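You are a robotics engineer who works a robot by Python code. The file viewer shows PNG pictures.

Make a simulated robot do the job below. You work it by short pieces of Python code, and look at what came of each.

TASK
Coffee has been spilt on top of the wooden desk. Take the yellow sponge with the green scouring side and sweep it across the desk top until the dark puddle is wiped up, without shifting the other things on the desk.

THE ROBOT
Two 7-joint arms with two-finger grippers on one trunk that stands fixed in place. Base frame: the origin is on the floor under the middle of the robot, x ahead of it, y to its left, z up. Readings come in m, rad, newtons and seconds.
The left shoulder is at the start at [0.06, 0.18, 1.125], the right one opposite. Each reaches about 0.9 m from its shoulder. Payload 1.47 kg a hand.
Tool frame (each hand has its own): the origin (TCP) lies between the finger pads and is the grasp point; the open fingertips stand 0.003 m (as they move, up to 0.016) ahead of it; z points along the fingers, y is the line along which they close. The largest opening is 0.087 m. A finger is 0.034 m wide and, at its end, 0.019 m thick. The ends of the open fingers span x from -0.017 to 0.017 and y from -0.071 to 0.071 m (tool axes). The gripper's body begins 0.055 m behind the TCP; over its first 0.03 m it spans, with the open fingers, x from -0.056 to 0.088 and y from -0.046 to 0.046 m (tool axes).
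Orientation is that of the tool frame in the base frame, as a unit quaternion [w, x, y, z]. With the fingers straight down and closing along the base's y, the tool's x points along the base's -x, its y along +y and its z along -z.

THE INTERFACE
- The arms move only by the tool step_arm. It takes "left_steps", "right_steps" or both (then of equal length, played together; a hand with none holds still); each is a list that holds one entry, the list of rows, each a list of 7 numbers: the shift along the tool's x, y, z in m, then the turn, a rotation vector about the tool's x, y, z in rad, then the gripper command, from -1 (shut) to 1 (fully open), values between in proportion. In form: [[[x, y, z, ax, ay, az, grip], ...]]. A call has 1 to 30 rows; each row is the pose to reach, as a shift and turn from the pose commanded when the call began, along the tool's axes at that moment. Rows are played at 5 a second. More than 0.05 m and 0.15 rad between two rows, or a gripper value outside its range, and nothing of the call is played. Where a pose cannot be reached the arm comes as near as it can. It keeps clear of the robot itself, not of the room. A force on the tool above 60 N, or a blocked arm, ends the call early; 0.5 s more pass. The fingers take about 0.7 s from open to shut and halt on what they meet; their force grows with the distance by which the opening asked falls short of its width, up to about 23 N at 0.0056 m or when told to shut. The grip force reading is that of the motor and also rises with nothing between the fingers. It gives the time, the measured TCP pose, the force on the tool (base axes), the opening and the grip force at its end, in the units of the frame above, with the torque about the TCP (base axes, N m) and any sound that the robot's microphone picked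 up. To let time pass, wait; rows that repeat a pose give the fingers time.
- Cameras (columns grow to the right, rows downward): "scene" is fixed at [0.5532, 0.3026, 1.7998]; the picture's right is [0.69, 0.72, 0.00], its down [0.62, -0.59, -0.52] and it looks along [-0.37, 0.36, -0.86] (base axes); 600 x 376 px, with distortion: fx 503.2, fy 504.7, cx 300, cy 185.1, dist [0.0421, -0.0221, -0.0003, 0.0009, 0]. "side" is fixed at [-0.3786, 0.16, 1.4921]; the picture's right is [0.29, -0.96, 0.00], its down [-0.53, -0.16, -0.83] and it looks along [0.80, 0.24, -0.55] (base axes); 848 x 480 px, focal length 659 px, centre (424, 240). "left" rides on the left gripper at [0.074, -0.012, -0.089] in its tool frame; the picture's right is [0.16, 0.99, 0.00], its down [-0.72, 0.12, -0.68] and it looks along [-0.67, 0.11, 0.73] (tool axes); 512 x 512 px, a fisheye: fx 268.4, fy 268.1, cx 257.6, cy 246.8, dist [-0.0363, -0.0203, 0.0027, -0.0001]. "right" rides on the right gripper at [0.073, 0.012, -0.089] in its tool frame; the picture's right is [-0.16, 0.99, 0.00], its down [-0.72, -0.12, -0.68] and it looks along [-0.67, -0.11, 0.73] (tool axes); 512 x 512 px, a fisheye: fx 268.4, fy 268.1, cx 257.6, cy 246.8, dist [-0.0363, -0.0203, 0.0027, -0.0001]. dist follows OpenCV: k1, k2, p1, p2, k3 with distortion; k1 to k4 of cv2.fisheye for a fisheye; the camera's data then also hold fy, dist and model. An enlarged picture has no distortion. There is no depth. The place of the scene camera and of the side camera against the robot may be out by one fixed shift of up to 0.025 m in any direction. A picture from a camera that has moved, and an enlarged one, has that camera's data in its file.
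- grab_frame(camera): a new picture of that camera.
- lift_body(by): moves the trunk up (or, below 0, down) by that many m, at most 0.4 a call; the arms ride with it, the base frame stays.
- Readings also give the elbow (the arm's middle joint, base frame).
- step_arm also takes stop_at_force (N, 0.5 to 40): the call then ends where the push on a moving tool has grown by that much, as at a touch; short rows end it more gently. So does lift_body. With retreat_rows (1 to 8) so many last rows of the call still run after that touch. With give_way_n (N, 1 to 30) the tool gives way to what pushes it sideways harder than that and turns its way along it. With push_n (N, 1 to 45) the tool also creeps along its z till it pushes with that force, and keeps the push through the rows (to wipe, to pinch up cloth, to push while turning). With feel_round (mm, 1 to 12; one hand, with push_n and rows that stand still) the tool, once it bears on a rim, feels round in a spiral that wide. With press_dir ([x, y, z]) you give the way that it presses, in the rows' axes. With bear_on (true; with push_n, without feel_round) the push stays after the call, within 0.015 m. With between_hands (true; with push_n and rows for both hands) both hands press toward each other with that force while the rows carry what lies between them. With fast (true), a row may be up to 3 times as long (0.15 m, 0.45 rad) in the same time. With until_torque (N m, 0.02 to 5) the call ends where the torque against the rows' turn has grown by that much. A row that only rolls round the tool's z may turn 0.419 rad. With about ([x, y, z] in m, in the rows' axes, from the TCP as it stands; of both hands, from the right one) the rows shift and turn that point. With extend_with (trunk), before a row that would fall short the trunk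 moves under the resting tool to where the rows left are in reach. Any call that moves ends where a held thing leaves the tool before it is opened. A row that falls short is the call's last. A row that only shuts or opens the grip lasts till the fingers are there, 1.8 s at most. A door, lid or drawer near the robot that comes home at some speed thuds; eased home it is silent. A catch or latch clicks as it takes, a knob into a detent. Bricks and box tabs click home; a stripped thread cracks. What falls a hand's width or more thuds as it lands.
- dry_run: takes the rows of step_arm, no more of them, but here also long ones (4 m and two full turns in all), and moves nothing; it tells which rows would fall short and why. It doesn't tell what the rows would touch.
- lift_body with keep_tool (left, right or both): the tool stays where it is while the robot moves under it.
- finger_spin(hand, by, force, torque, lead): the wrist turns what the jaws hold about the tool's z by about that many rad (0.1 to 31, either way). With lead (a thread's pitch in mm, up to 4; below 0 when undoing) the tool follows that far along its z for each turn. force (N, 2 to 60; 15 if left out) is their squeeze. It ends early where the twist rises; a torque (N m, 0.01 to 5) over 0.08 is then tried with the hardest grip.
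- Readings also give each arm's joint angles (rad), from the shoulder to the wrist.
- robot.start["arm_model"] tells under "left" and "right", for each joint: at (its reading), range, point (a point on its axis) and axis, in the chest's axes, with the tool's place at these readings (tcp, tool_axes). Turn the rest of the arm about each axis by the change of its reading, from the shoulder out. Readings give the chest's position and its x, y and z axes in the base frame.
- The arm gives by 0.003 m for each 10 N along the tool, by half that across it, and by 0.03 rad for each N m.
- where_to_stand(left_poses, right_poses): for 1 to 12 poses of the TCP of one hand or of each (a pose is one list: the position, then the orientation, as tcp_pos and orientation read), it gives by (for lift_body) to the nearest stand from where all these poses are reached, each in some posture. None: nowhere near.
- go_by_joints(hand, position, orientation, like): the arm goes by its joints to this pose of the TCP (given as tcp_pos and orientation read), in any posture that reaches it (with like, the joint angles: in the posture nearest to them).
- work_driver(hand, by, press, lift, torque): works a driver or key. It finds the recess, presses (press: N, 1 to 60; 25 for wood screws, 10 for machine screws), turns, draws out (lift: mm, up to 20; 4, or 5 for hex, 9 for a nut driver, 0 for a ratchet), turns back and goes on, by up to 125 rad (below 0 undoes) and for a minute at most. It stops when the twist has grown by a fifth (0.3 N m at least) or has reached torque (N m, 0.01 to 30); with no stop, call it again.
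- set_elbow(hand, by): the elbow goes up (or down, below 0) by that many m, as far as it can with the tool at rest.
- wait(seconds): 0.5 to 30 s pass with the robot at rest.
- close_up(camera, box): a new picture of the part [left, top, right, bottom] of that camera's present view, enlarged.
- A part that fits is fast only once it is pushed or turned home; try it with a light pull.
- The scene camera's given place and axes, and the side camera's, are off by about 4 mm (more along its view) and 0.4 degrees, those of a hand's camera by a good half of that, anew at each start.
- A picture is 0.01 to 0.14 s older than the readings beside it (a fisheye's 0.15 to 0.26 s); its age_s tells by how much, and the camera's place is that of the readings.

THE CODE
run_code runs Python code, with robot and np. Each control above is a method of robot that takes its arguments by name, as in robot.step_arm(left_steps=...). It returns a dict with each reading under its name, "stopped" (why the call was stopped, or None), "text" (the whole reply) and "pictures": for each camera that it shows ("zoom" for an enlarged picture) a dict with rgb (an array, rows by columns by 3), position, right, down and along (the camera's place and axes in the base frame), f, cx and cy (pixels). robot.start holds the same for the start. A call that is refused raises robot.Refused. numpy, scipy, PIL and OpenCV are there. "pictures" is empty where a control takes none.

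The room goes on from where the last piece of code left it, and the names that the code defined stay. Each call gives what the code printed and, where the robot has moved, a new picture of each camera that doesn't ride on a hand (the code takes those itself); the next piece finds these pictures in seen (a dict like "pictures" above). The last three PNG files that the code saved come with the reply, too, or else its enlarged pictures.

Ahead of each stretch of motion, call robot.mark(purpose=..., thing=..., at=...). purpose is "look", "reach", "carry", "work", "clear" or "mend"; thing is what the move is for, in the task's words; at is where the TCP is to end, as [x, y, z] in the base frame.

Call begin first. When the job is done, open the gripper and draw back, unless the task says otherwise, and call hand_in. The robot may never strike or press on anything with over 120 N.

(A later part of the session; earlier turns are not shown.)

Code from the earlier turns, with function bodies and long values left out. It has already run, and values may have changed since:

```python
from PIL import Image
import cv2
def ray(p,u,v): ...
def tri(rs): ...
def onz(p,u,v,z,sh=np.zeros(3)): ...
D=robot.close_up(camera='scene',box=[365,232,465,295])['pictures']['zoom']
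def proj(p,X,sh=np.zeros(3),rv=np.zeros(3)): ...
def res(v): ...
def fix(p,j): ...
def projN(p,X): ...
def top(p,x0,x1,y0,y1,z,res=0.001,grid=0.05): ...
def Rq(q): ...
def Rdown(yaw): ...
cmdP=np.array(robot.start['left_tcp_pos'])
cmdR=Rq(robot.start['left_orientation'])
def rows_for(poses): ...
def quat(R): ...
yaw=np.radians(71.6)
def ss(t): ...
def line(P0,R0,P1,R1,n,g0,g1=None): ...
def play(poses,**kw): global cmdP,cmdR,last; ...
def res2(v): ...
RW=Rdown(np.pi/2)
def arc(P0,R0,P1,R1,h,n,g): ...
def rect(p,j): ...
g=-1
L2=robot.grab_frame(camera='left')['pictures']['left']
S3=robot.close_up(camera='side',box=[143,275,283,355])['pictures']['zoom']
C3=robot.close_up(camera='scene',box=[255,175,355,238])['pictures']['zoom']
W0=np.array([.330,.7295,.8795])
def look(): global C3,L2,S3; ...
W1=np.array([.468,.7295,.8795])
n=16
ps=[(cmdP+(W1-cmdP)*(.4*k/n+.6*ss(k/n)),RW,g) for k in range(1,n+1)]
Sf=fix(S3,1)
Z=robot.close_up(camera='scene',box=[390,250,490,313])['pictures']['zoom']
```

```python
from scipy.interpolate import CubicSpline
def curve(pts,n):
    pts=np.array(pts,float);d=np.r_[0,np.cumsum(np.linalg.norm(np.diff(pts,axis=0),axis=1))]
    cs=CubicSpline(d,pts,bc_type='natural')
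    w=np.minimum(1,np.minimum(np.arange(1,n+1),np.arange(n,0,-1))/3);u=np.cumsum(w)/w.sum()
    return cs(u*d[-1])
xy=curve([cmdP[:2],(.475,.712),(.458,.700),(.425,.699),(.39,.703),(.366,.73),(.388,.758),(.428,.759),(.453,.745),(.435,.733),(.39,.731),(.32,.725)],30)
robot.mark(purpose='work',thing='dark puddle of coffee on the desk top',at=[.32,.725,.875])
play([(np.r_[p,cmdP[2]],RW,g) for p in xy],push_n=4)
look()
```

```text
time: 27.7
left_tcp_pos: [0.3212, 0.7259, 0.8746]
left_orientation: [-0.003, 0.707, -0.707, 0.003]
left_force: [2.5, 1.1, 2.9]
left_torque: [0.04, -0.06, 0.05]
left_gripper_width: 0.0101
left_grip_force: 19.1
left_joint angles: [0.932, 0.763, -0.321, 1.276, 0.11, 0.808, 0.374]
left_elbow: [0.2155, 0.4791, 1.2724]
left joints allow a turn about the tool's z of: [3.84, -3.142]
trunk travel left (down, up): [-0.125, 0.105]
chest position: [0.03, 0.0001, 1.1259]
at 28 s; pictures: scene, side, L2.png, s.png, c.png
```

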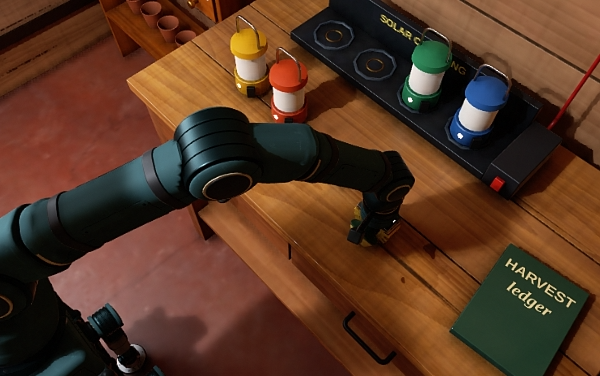

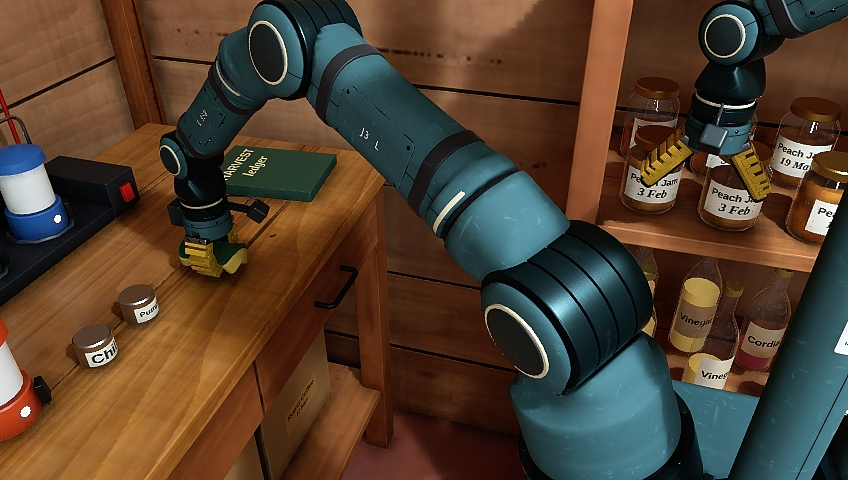

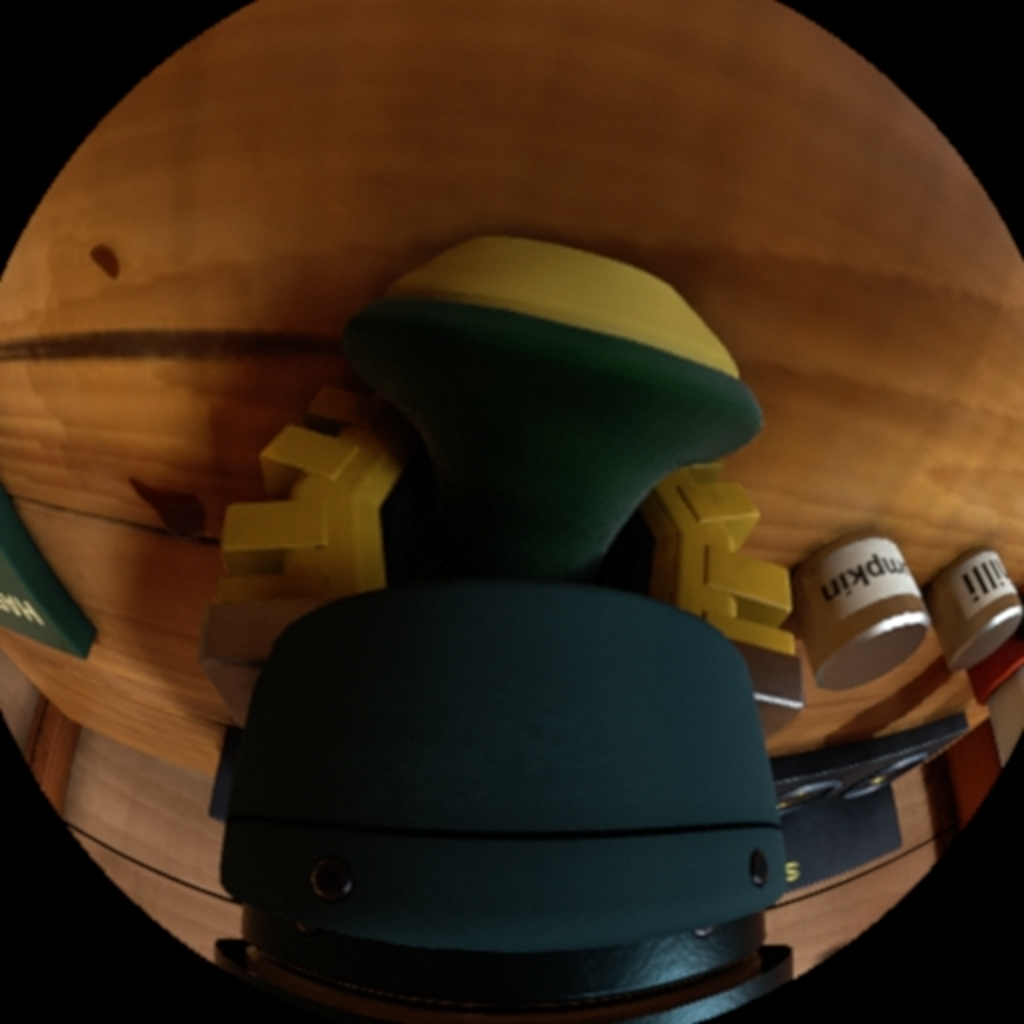

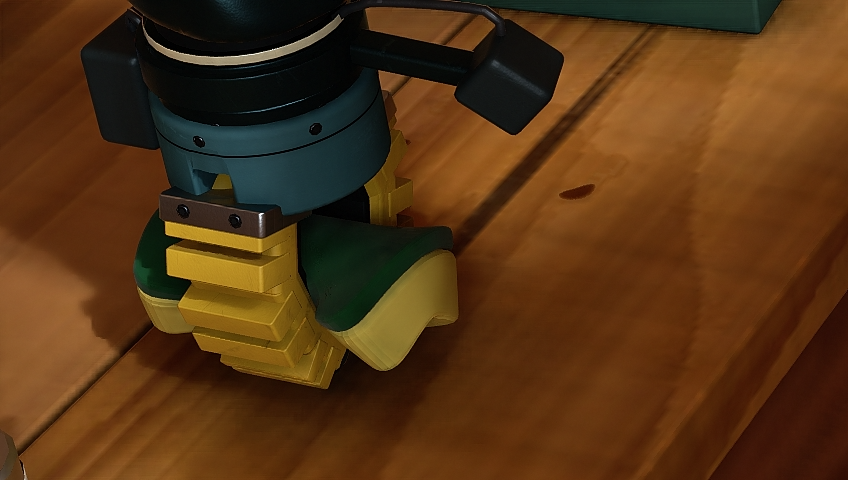

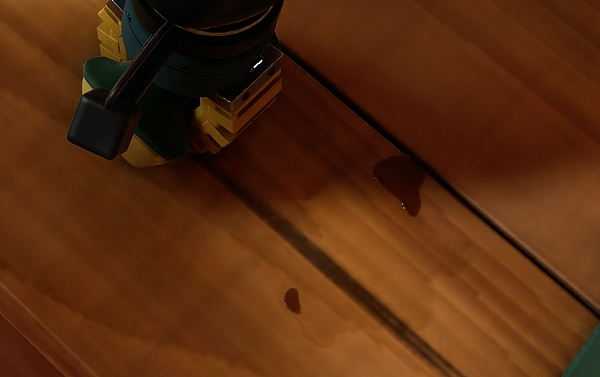

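```python
P0=cmdP.copy()
robot.mark(purpose='mend',thing='yellow sponge with the green scouring side',at=[P0[0],P0[1],.882])
play([(np.r_[P0[:2],z],RW,gg) for z,gg in [(.8775,-.6),(.878,-.3),(.878,0),(.879,.3),(.881,.6),(.882,.8)]])
look()
```

```text
time: 29.4
left_tcp_pos: [0.3212, 0.7259, 0.8806]
left_orientation: [0.002, -0.707, 0.707, -0.001]
left_force: [0.2, 0.6, 0.4]
left_torque: [-0.01, 0.01, 0.0]
left_gripper_width: 0.0795
left_grip_force: 1.8
left_joint angles: [0.929, 0.75, -0.323, 1.278, 0.106, 0.817, 0.375]
left_elbow: [0.2169, 0.477, 1.276]
left joints allow a turn about the tool's z of: [3.84, -3.142]
trunk travel left (down, up): [-0.125, 0.105]
chest position: [0.0299, 0.0003, 1.1259]
at 29 s; pictures: scene, side, L2.png, s.png, c.png
```

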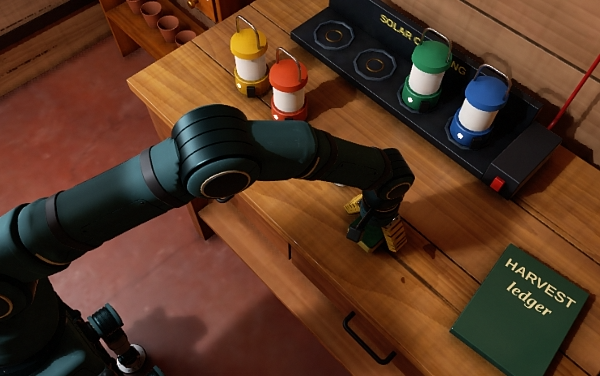

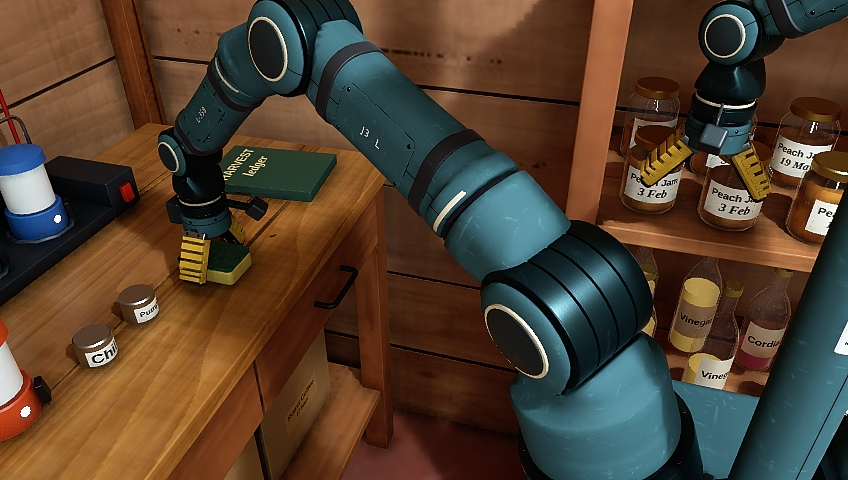

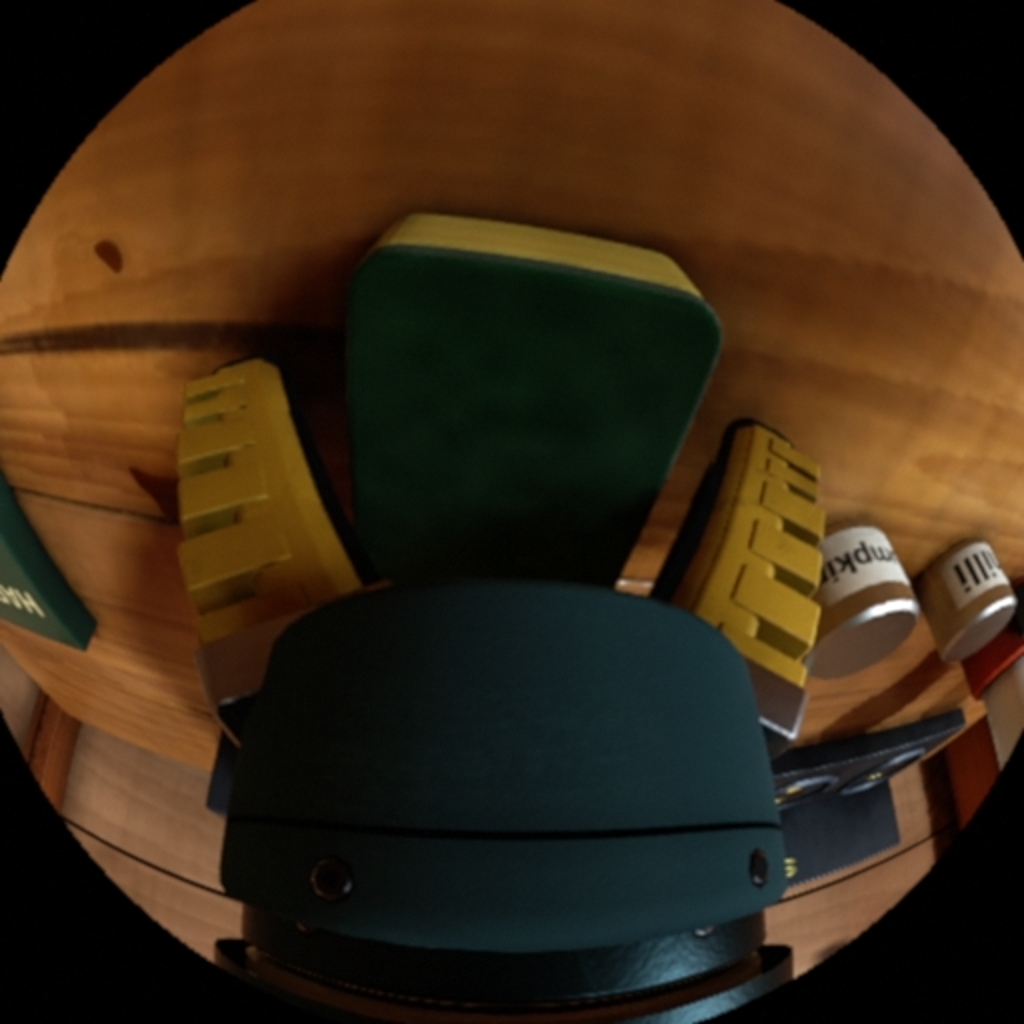

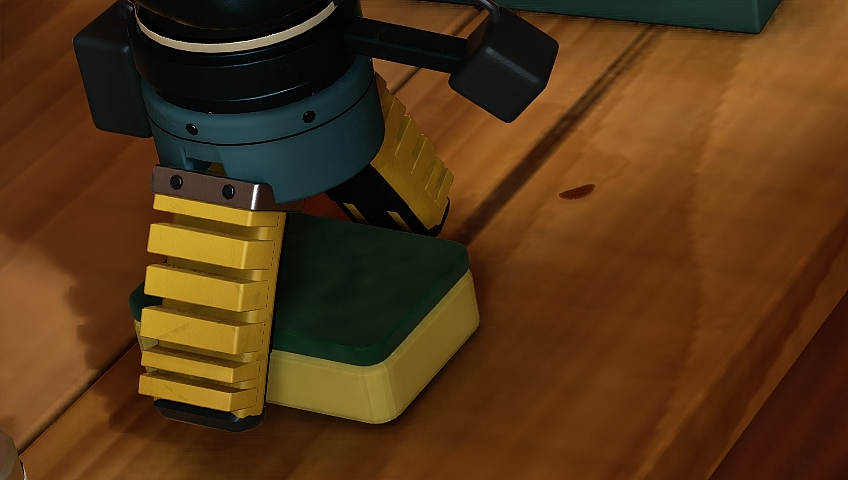

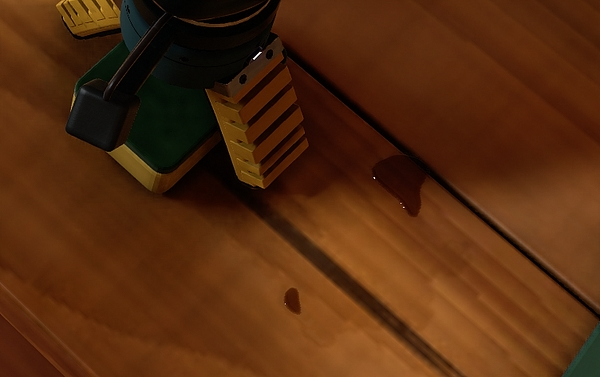

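```python
Cf=fix(C3,0)
for uv in [(374,175),(400,155),(425,172),(415,215),(285,300),(298,313),(293,288)]:print(onz(Cf,*uv,.860))
g=-.24
play([(cmdP,RW,g)])
look()
```

```text
[0.4155 0.7658 0.86  ]
[0.4176 0.7836 0.86  ]
[0.432  0.7854 0.86  ]
[0.4429 0.7637 0.86  ]
[0.4274 0.6841 0.86  ]
[0.4359 0.6836 0.86  ]
[0.4261 0.6916 0.86  ]
time: 30.4
left_tcp_pos: [0.3196, 0.7243, 0.8812]
left_orientation: [0.002, -0.707, 0.707, -0.001]
left_force: [-0.1, 0.0, 1.4]
left_mean force: [-0.09, 0.09, 0.98]
left_torque: [0.02, -0.01, -0.03]
left_gripper_width: 0.0395
left_grip_force: 12.7
left_joint angles: [0.927, 0.75, -0.325, 1.279, 0.106, 0.819, 0.375]
left_elbow: [0.2126, 0.4735, 1.278]
left joints allow a turn about the tool's z of: [3.84, -3.142]
trunk travel left (down, up): [-0.125, 0.105]
chest position: [0.0298, 0.0002, 1.1259]
at 30 s; pictures: scene, side, L2.png, s.png, c.png
```

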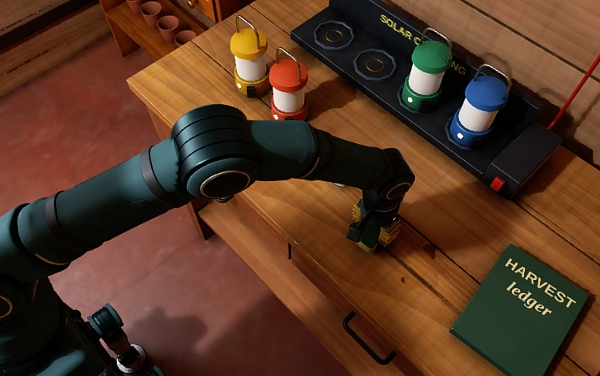

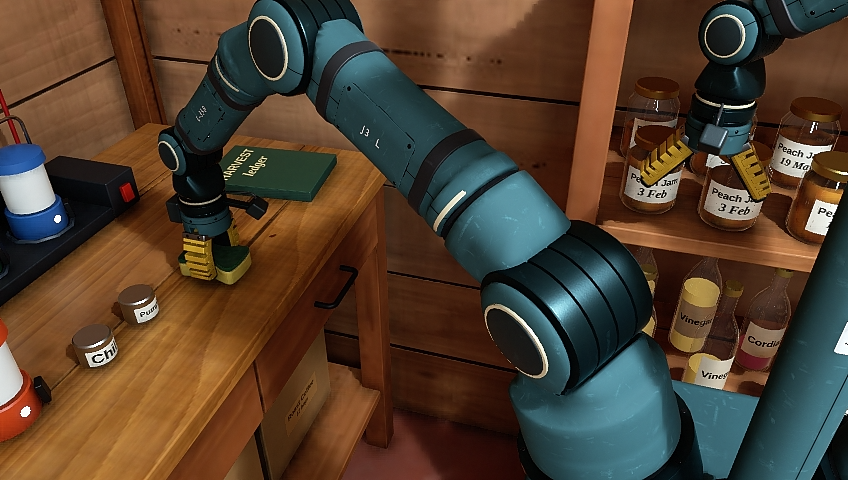

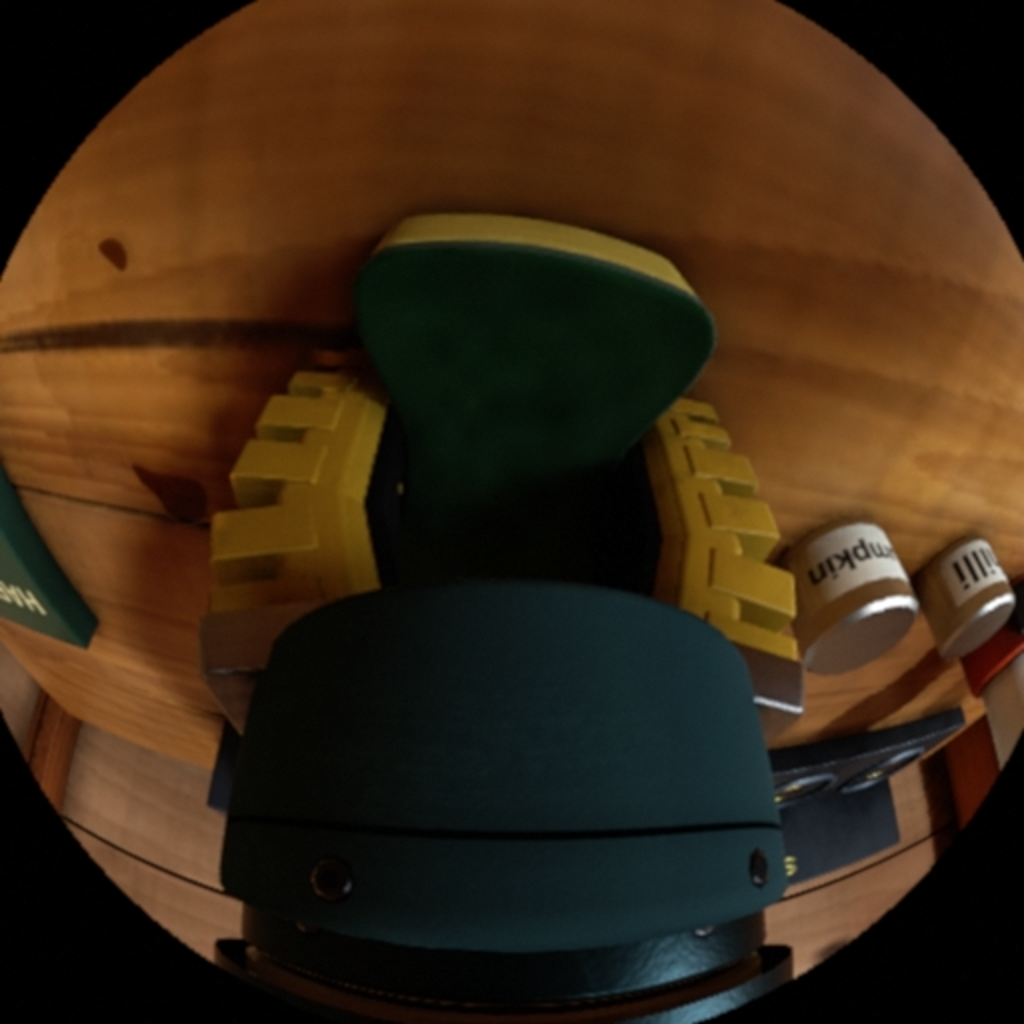

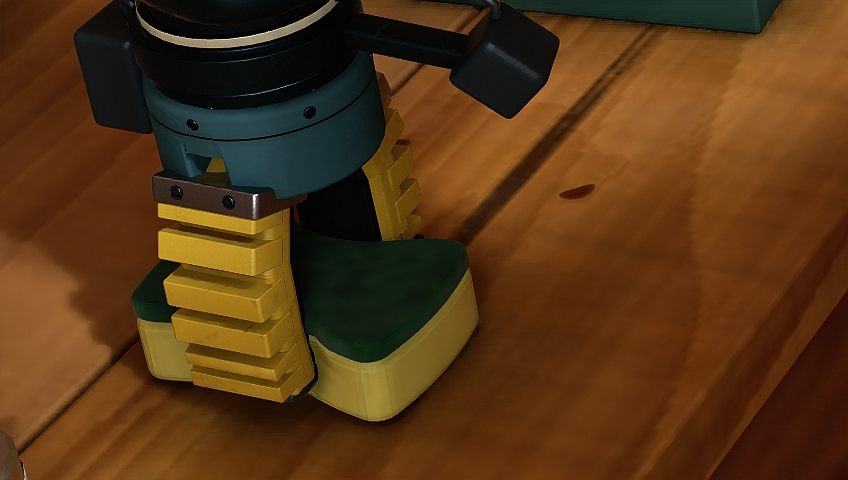

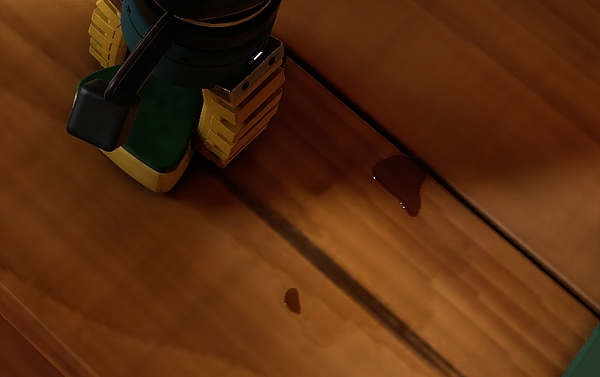

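```python
xy=curve([cmdP[:2],(.35,.743),(.385,.758),(.42,.763),(.447,.752),(.464,.725),(.456,.70),(.425,.692),(.37,.69),(.32,.686)],30)
robot.mark(purpose='work',thing='dark puddle of coffee on the desk top',at=[.32,.686,.879])
play([(np.r_[p,cmdP[2]],RW,g) for p in xy],push_n=2.5)
look()
```

```text
time: 36.8
left_tcp_pos: [0.3197, 0.6856, 0.8779]
left_orientation: [0.001, -0.707, 0.707, -0.002]
left_force: [2.1, 0.1, 3.2]
left_torque: [-0.02, -0.04, -0.03]
left_gripper_width: 0.0365
left_grip_force: 12.3
left_joint angles: [0.866, 0.681, -0.342, 1.464, 0.096, 0.709, 0.403]
left_elbow: [0.2136, 0.4621, 1.3029]
left joints allow a turn about the tool's z of: [4.014, -3.142]
trunk travel left (down, up): [-0.125, 0.105]
chest position: [0.0299, 0.0001, 1.1259]
at 37 s; pictures: scene, side, L2.png, s.png, c.png
```

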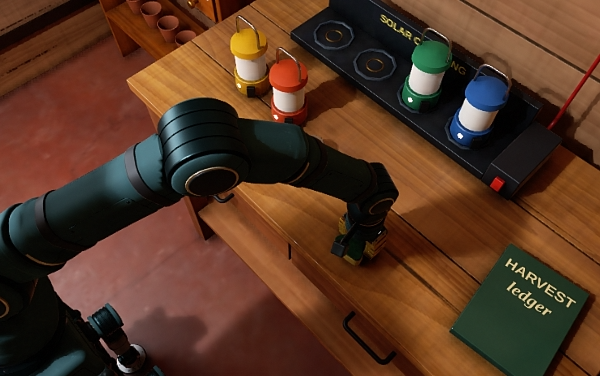

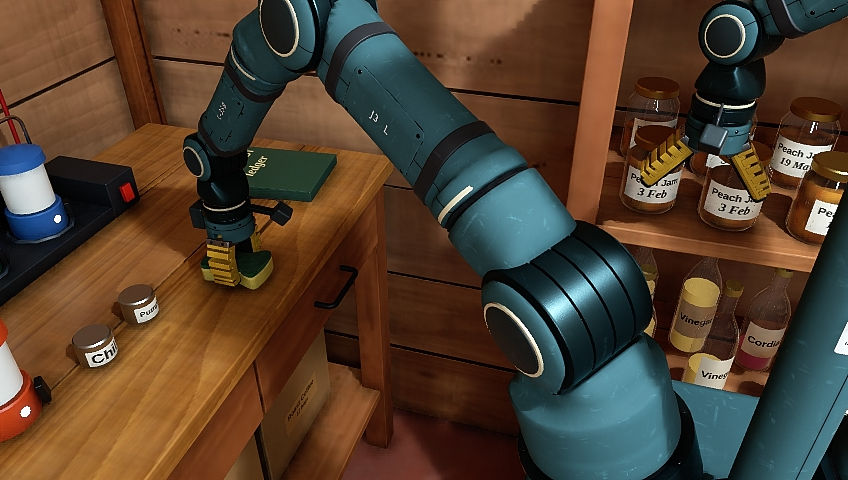

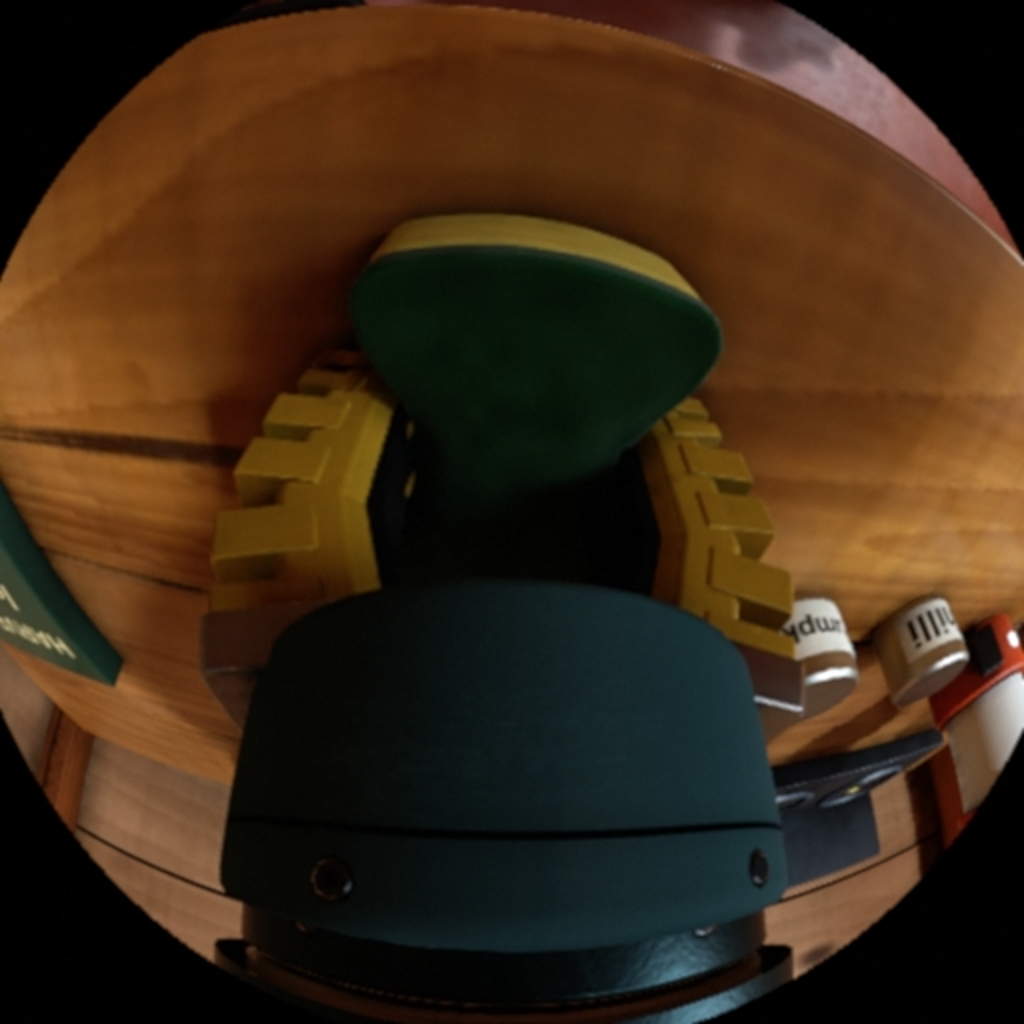

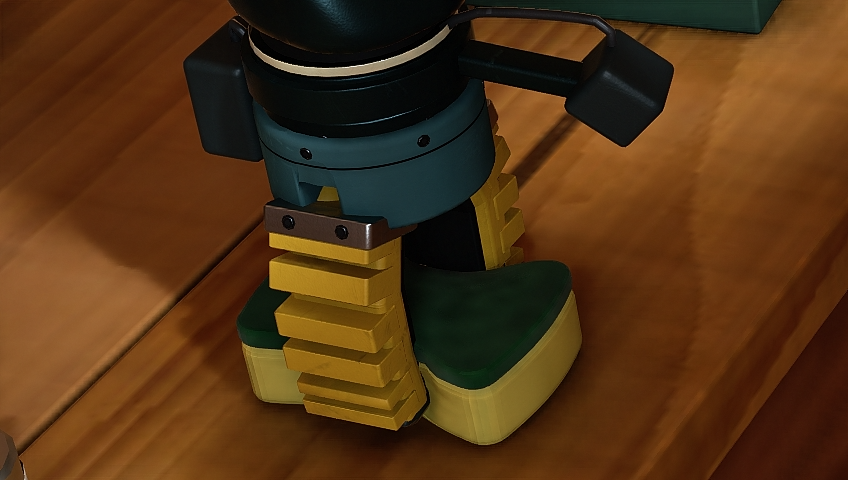

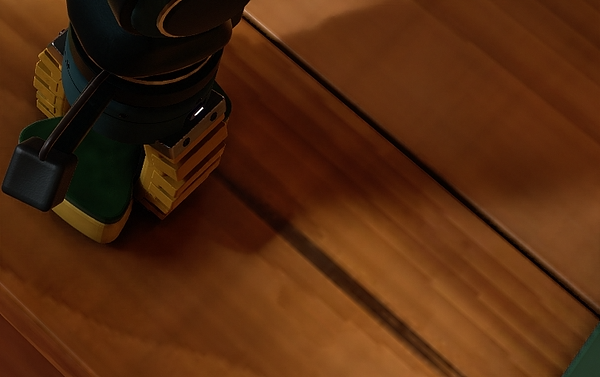

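```python
D2=robot.close_up(camera='scene',box=[365,232,465,295])['pictures']['zoom']
Image.fromarray(np.vstack([D['rgb'],D2['rgb']])).save('d.png')
gr=cv2.createCLAHE(4,(4,4)).apply(cv2.cvtColor(D2['rgb'],cv2.COLOR_RGB2GRAY))
Image.fromarray(gr).resize((1200,754),Image.BICUBIC).save('e.png')
Z=robot.close_up(camera='left',box=[5,160,145,300])['pictures']['zoom']
Image.fromarray(Z['rgb']).resize((900,900),Image.BICUBIC).save('z.png')
```

```text
at 37 s; pictures: d.png, e.png, z.png
```

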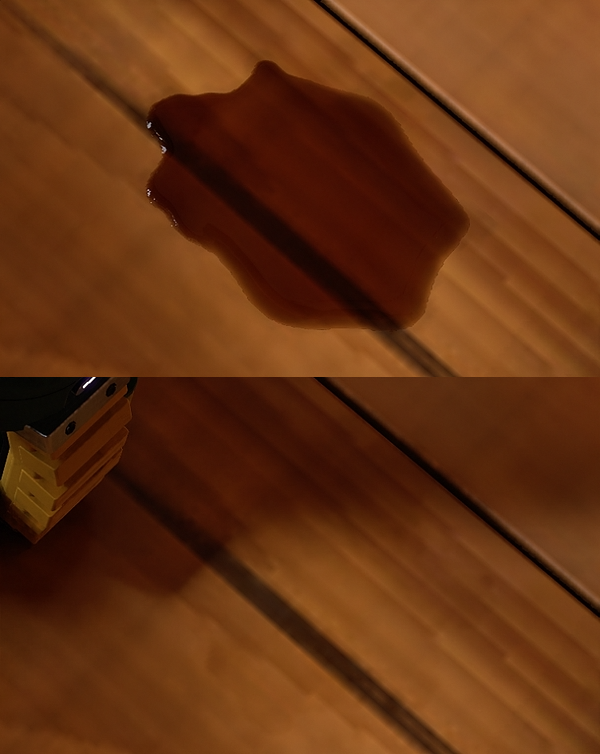

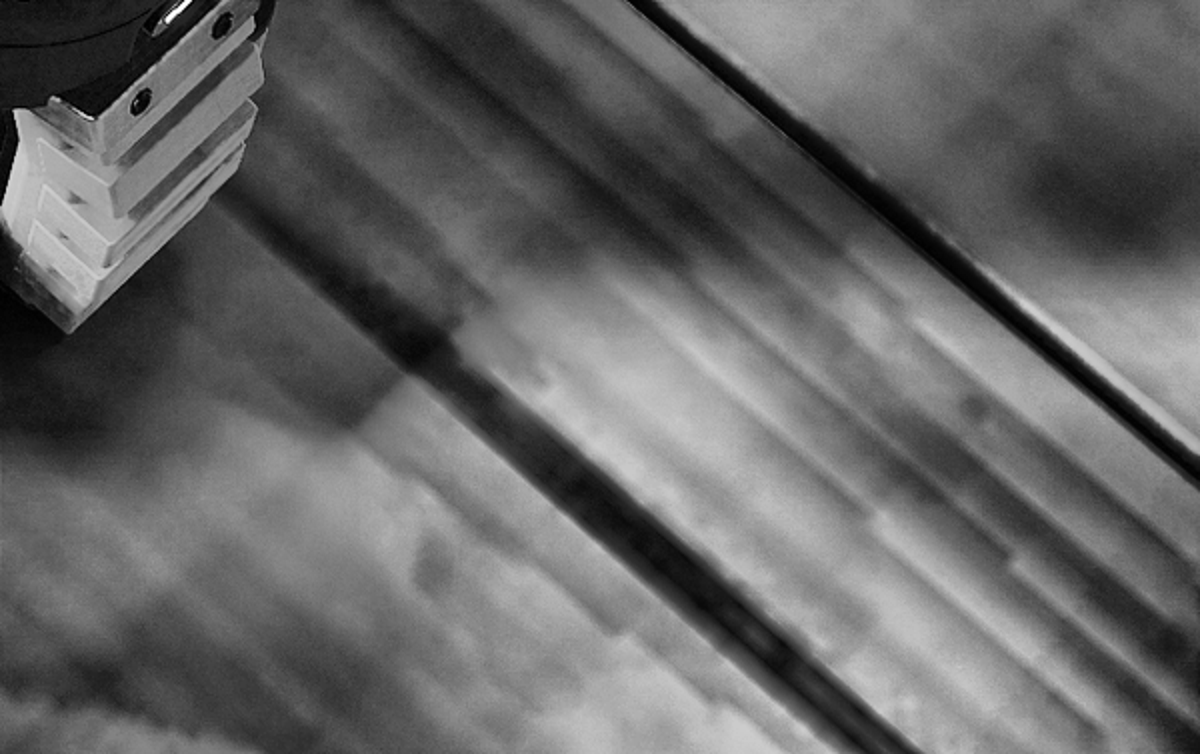

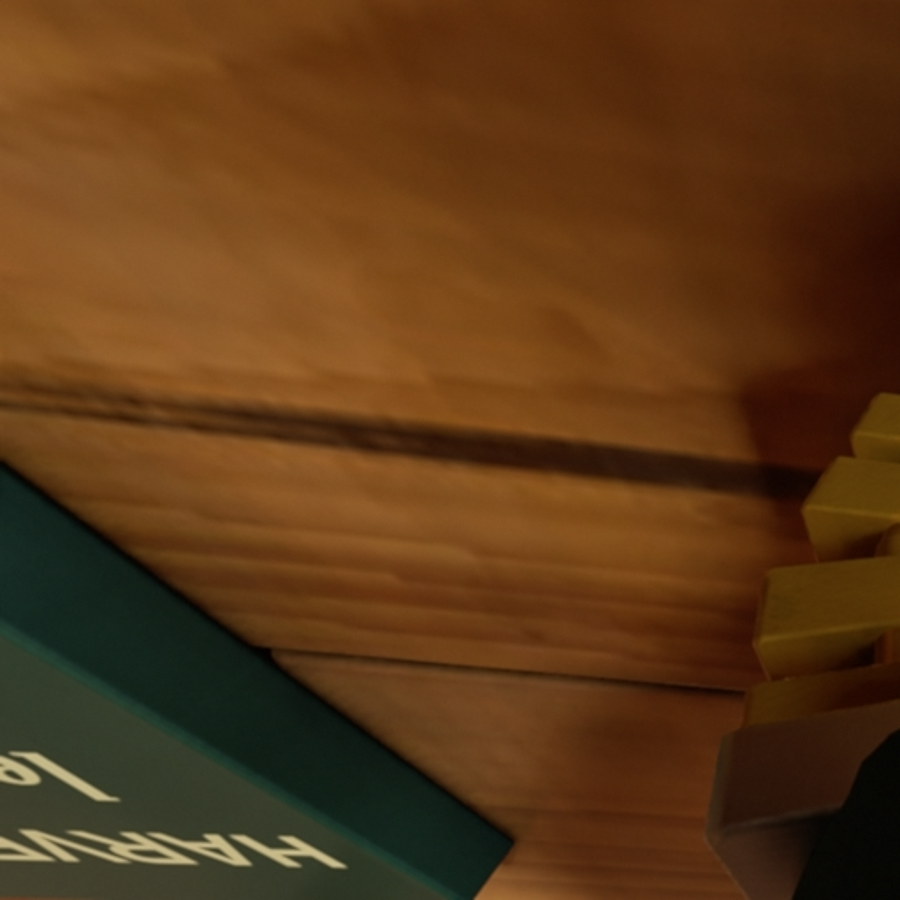

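```python
HP=np.array([.194,.653,.879])
robot.mark(purpose='carry',thing='yellow sponge with the green scouring side',at=HP.tolist())
play(arc(cmdP,cmdR,HP+[0,0,.0007],Rdown(yaw),.009,9,g))
look()
```

```text
time: 39.1
left_tcp_pos: [0.1939, 0.6525, 0.8813]
left_orientation: [0.0, -0.587, 0.81, -0.002]
left_force: [1.2, -0.3, 0.6]
left_torque: [-0.03, -0.05, 0.05]
left_gripper_width: 0.0361
left_grip_force: 12.8
left_joint angles: [1.101, 0.497, -0.243, 1.798, 0.049, 0.524, -0.082]
left_elbow: [0.1466, 0.459, 1.3487]
left joints allow a turn about the tool's z of: [3.84, -3.84]
trunk travel left (down, up): [-0.125, 0.105]
chest position: [0.0299, 0.0003, 1.1259]
at 39 s; pictures: scene, side, L2.png, s.png, c.png
```

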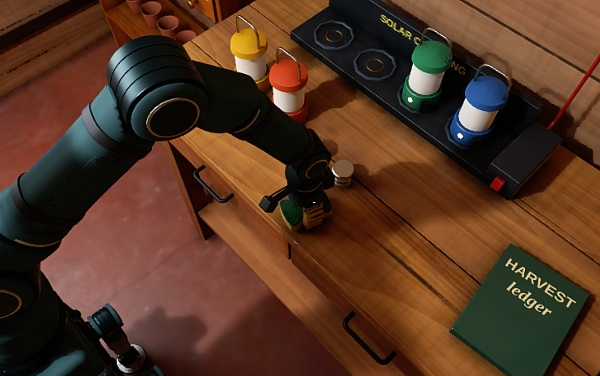

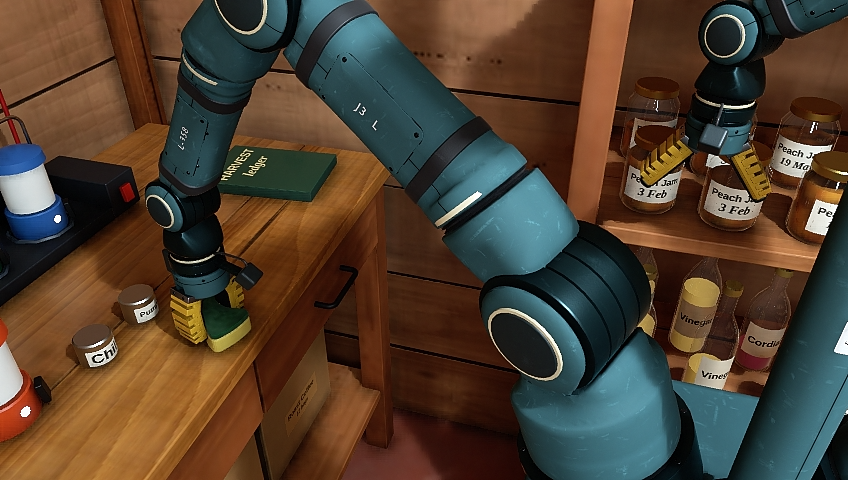

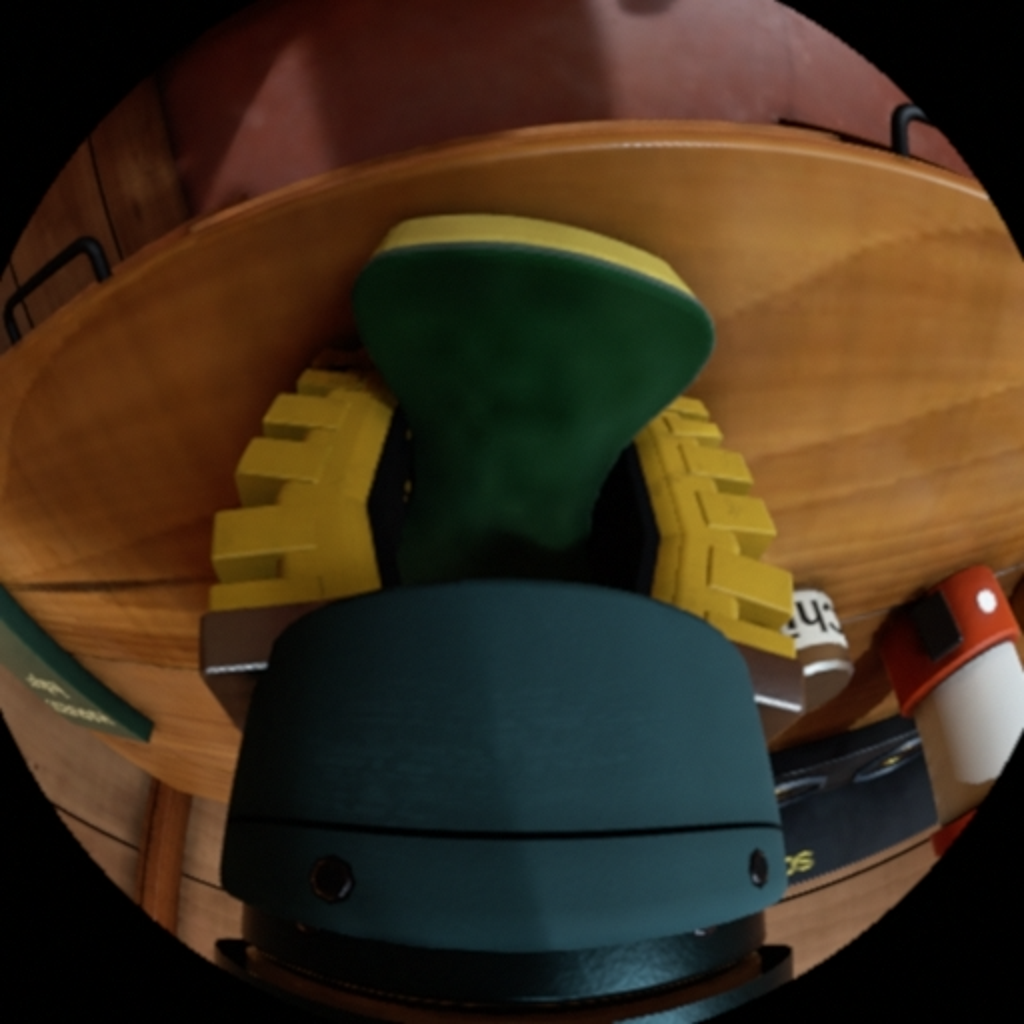

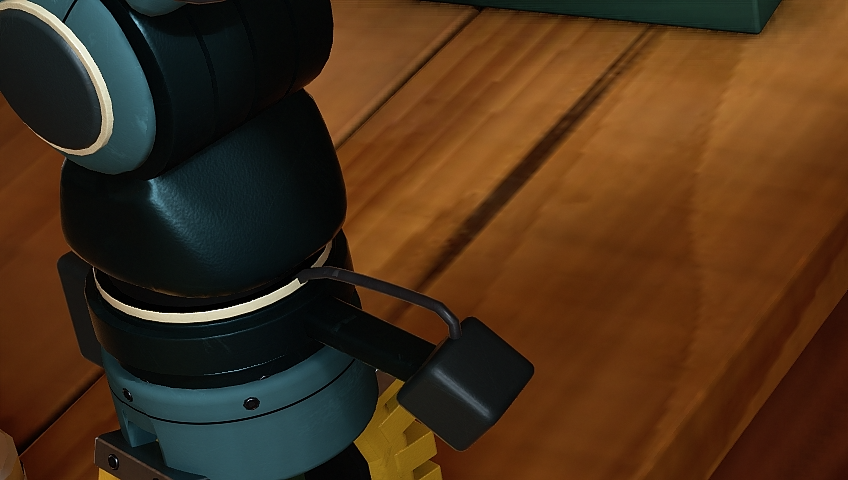

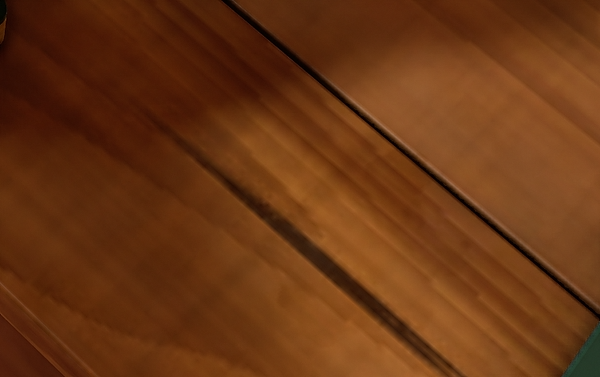

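```python
UP=np.array([.19,.61,1.06])
robot.mark(purpose='clear',thing='yellow sponge with the green scouring side',at=UP.tolist())
P0=cmdP.copy();R0=Rdown(yaw)
ps=[(P0,R0,1)]
for k in range(1,9):
    t=ss(k/8);ps.append((np.r_[P0[:2]+(UP-P0)[:2]*t*t,P0[2]+(UP-P0)[2]*t],R0,1))
play(ps)
sc=robot.grab_frame(camera='scene')['pictures']['scene']
Image.fromarray(np.vstack([top(fix(robot.start['pictures']['scene'],0),-.15,.75,.55,1.05,.86),top(fix(sc,0),-.15,.75,.55,1.05,.86)])).save('cmp.png')
Image.fromarray(robot.close_up(camera='scene',box=[250,120,470,310])['pictures']['zoom']['rgb']).save('z1.png')
Image.fromarray(robot.close_up(camera='side',box=[110,190,330,380])['pictures']['zoom']['rgb']).save('z2.png')
```

```text
time: 41.9
left_tcp_pos: [0.1893, 0.611, 1.0607]
left_orientation: [0.001, -0.584, 0.812, -0.001]
left_force: [0.2, 0.3, -0.1]
left_torque: [0.04, -0.05, 0.02]
left_gripper_width: 0.0869
left_grip_force: 0.1
left_joint angles: [0.935, 0.061, -0.305, 1.906, -0.122, 0.85, 0.075]
left_elbow: [0.0854, 0.3566, 1.4438]
left joints allow a turn about the tool's z of: [2.967, -2.967]
trunk travel left (down, up): [-0.125, 0.105]
chest position: [0.0298, 0.0002, 1.1259]
at 42 s; pictures: scene, side, cmp.png, z1.png, z2.png
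```

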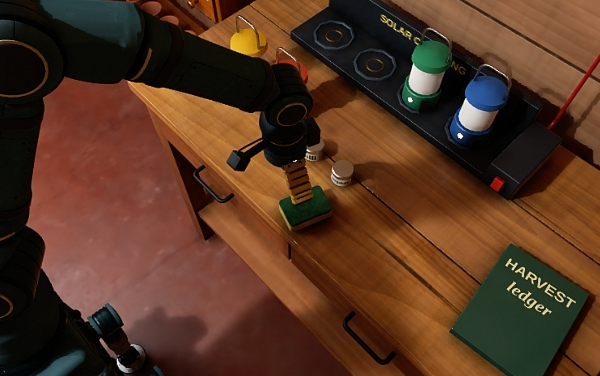

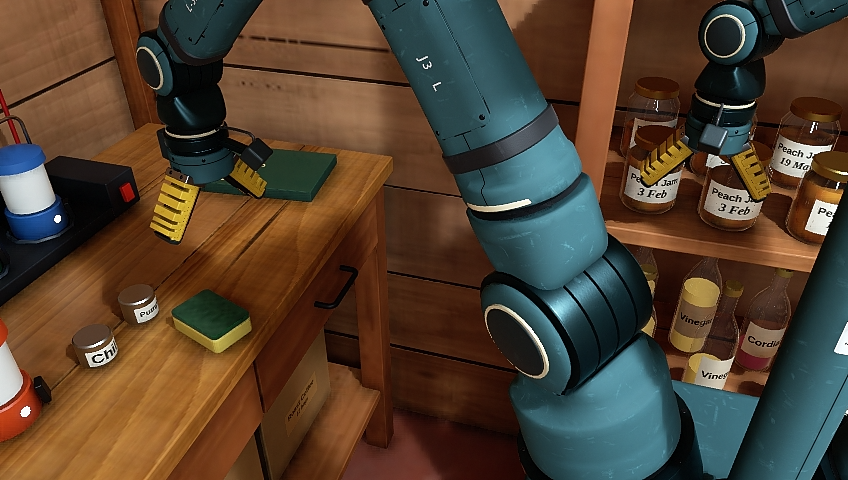

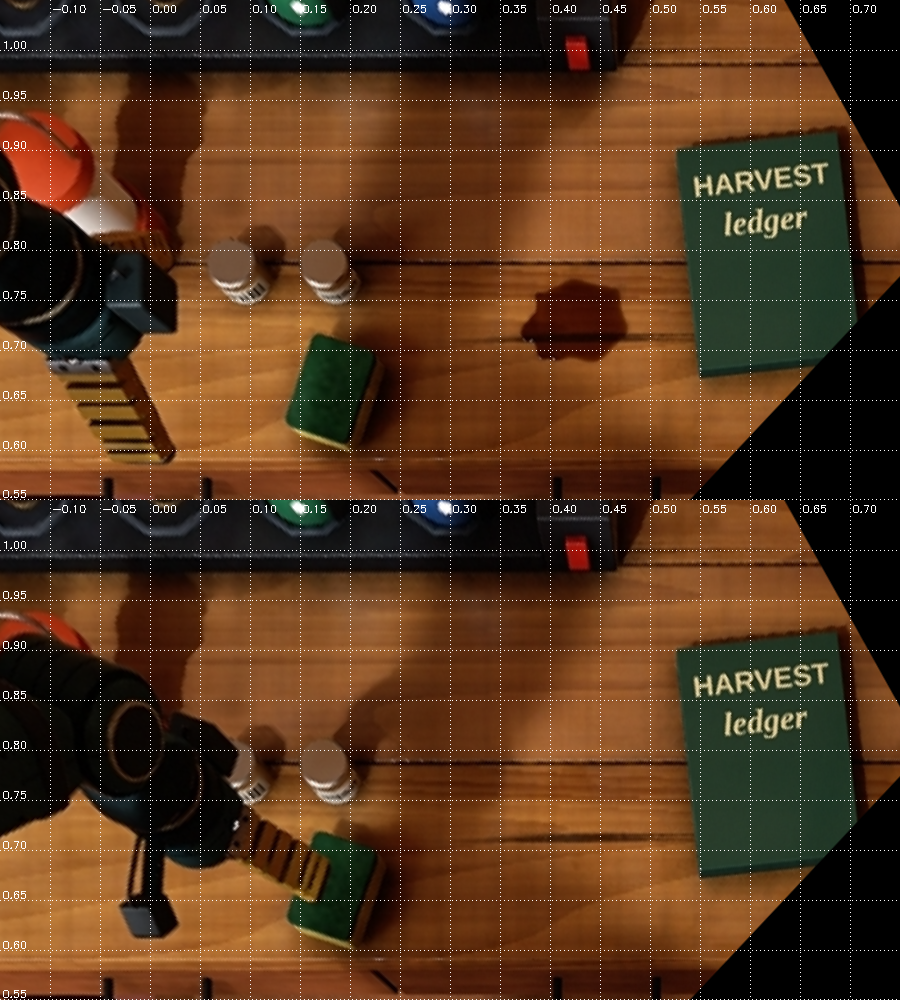

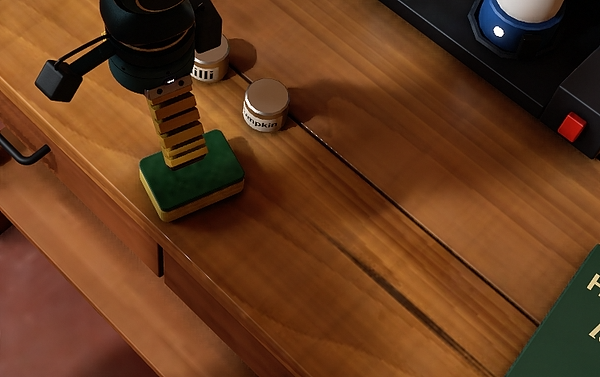

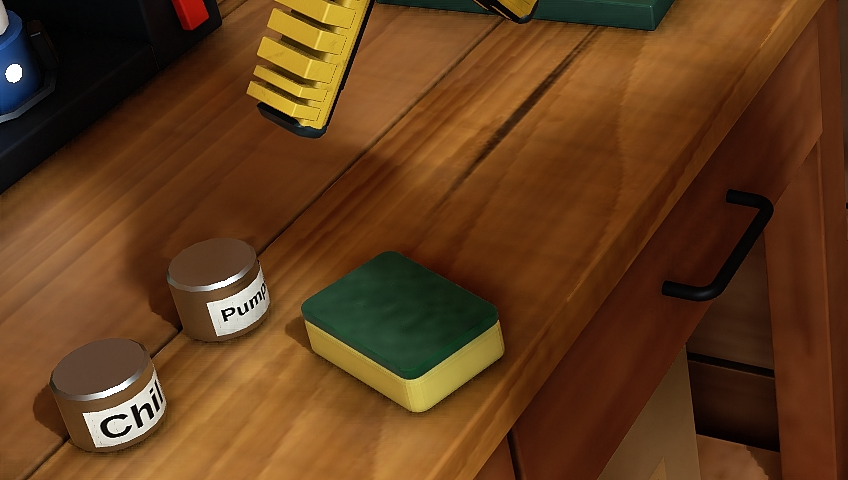

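Request:
hand_in()

```text
Handed in.
```

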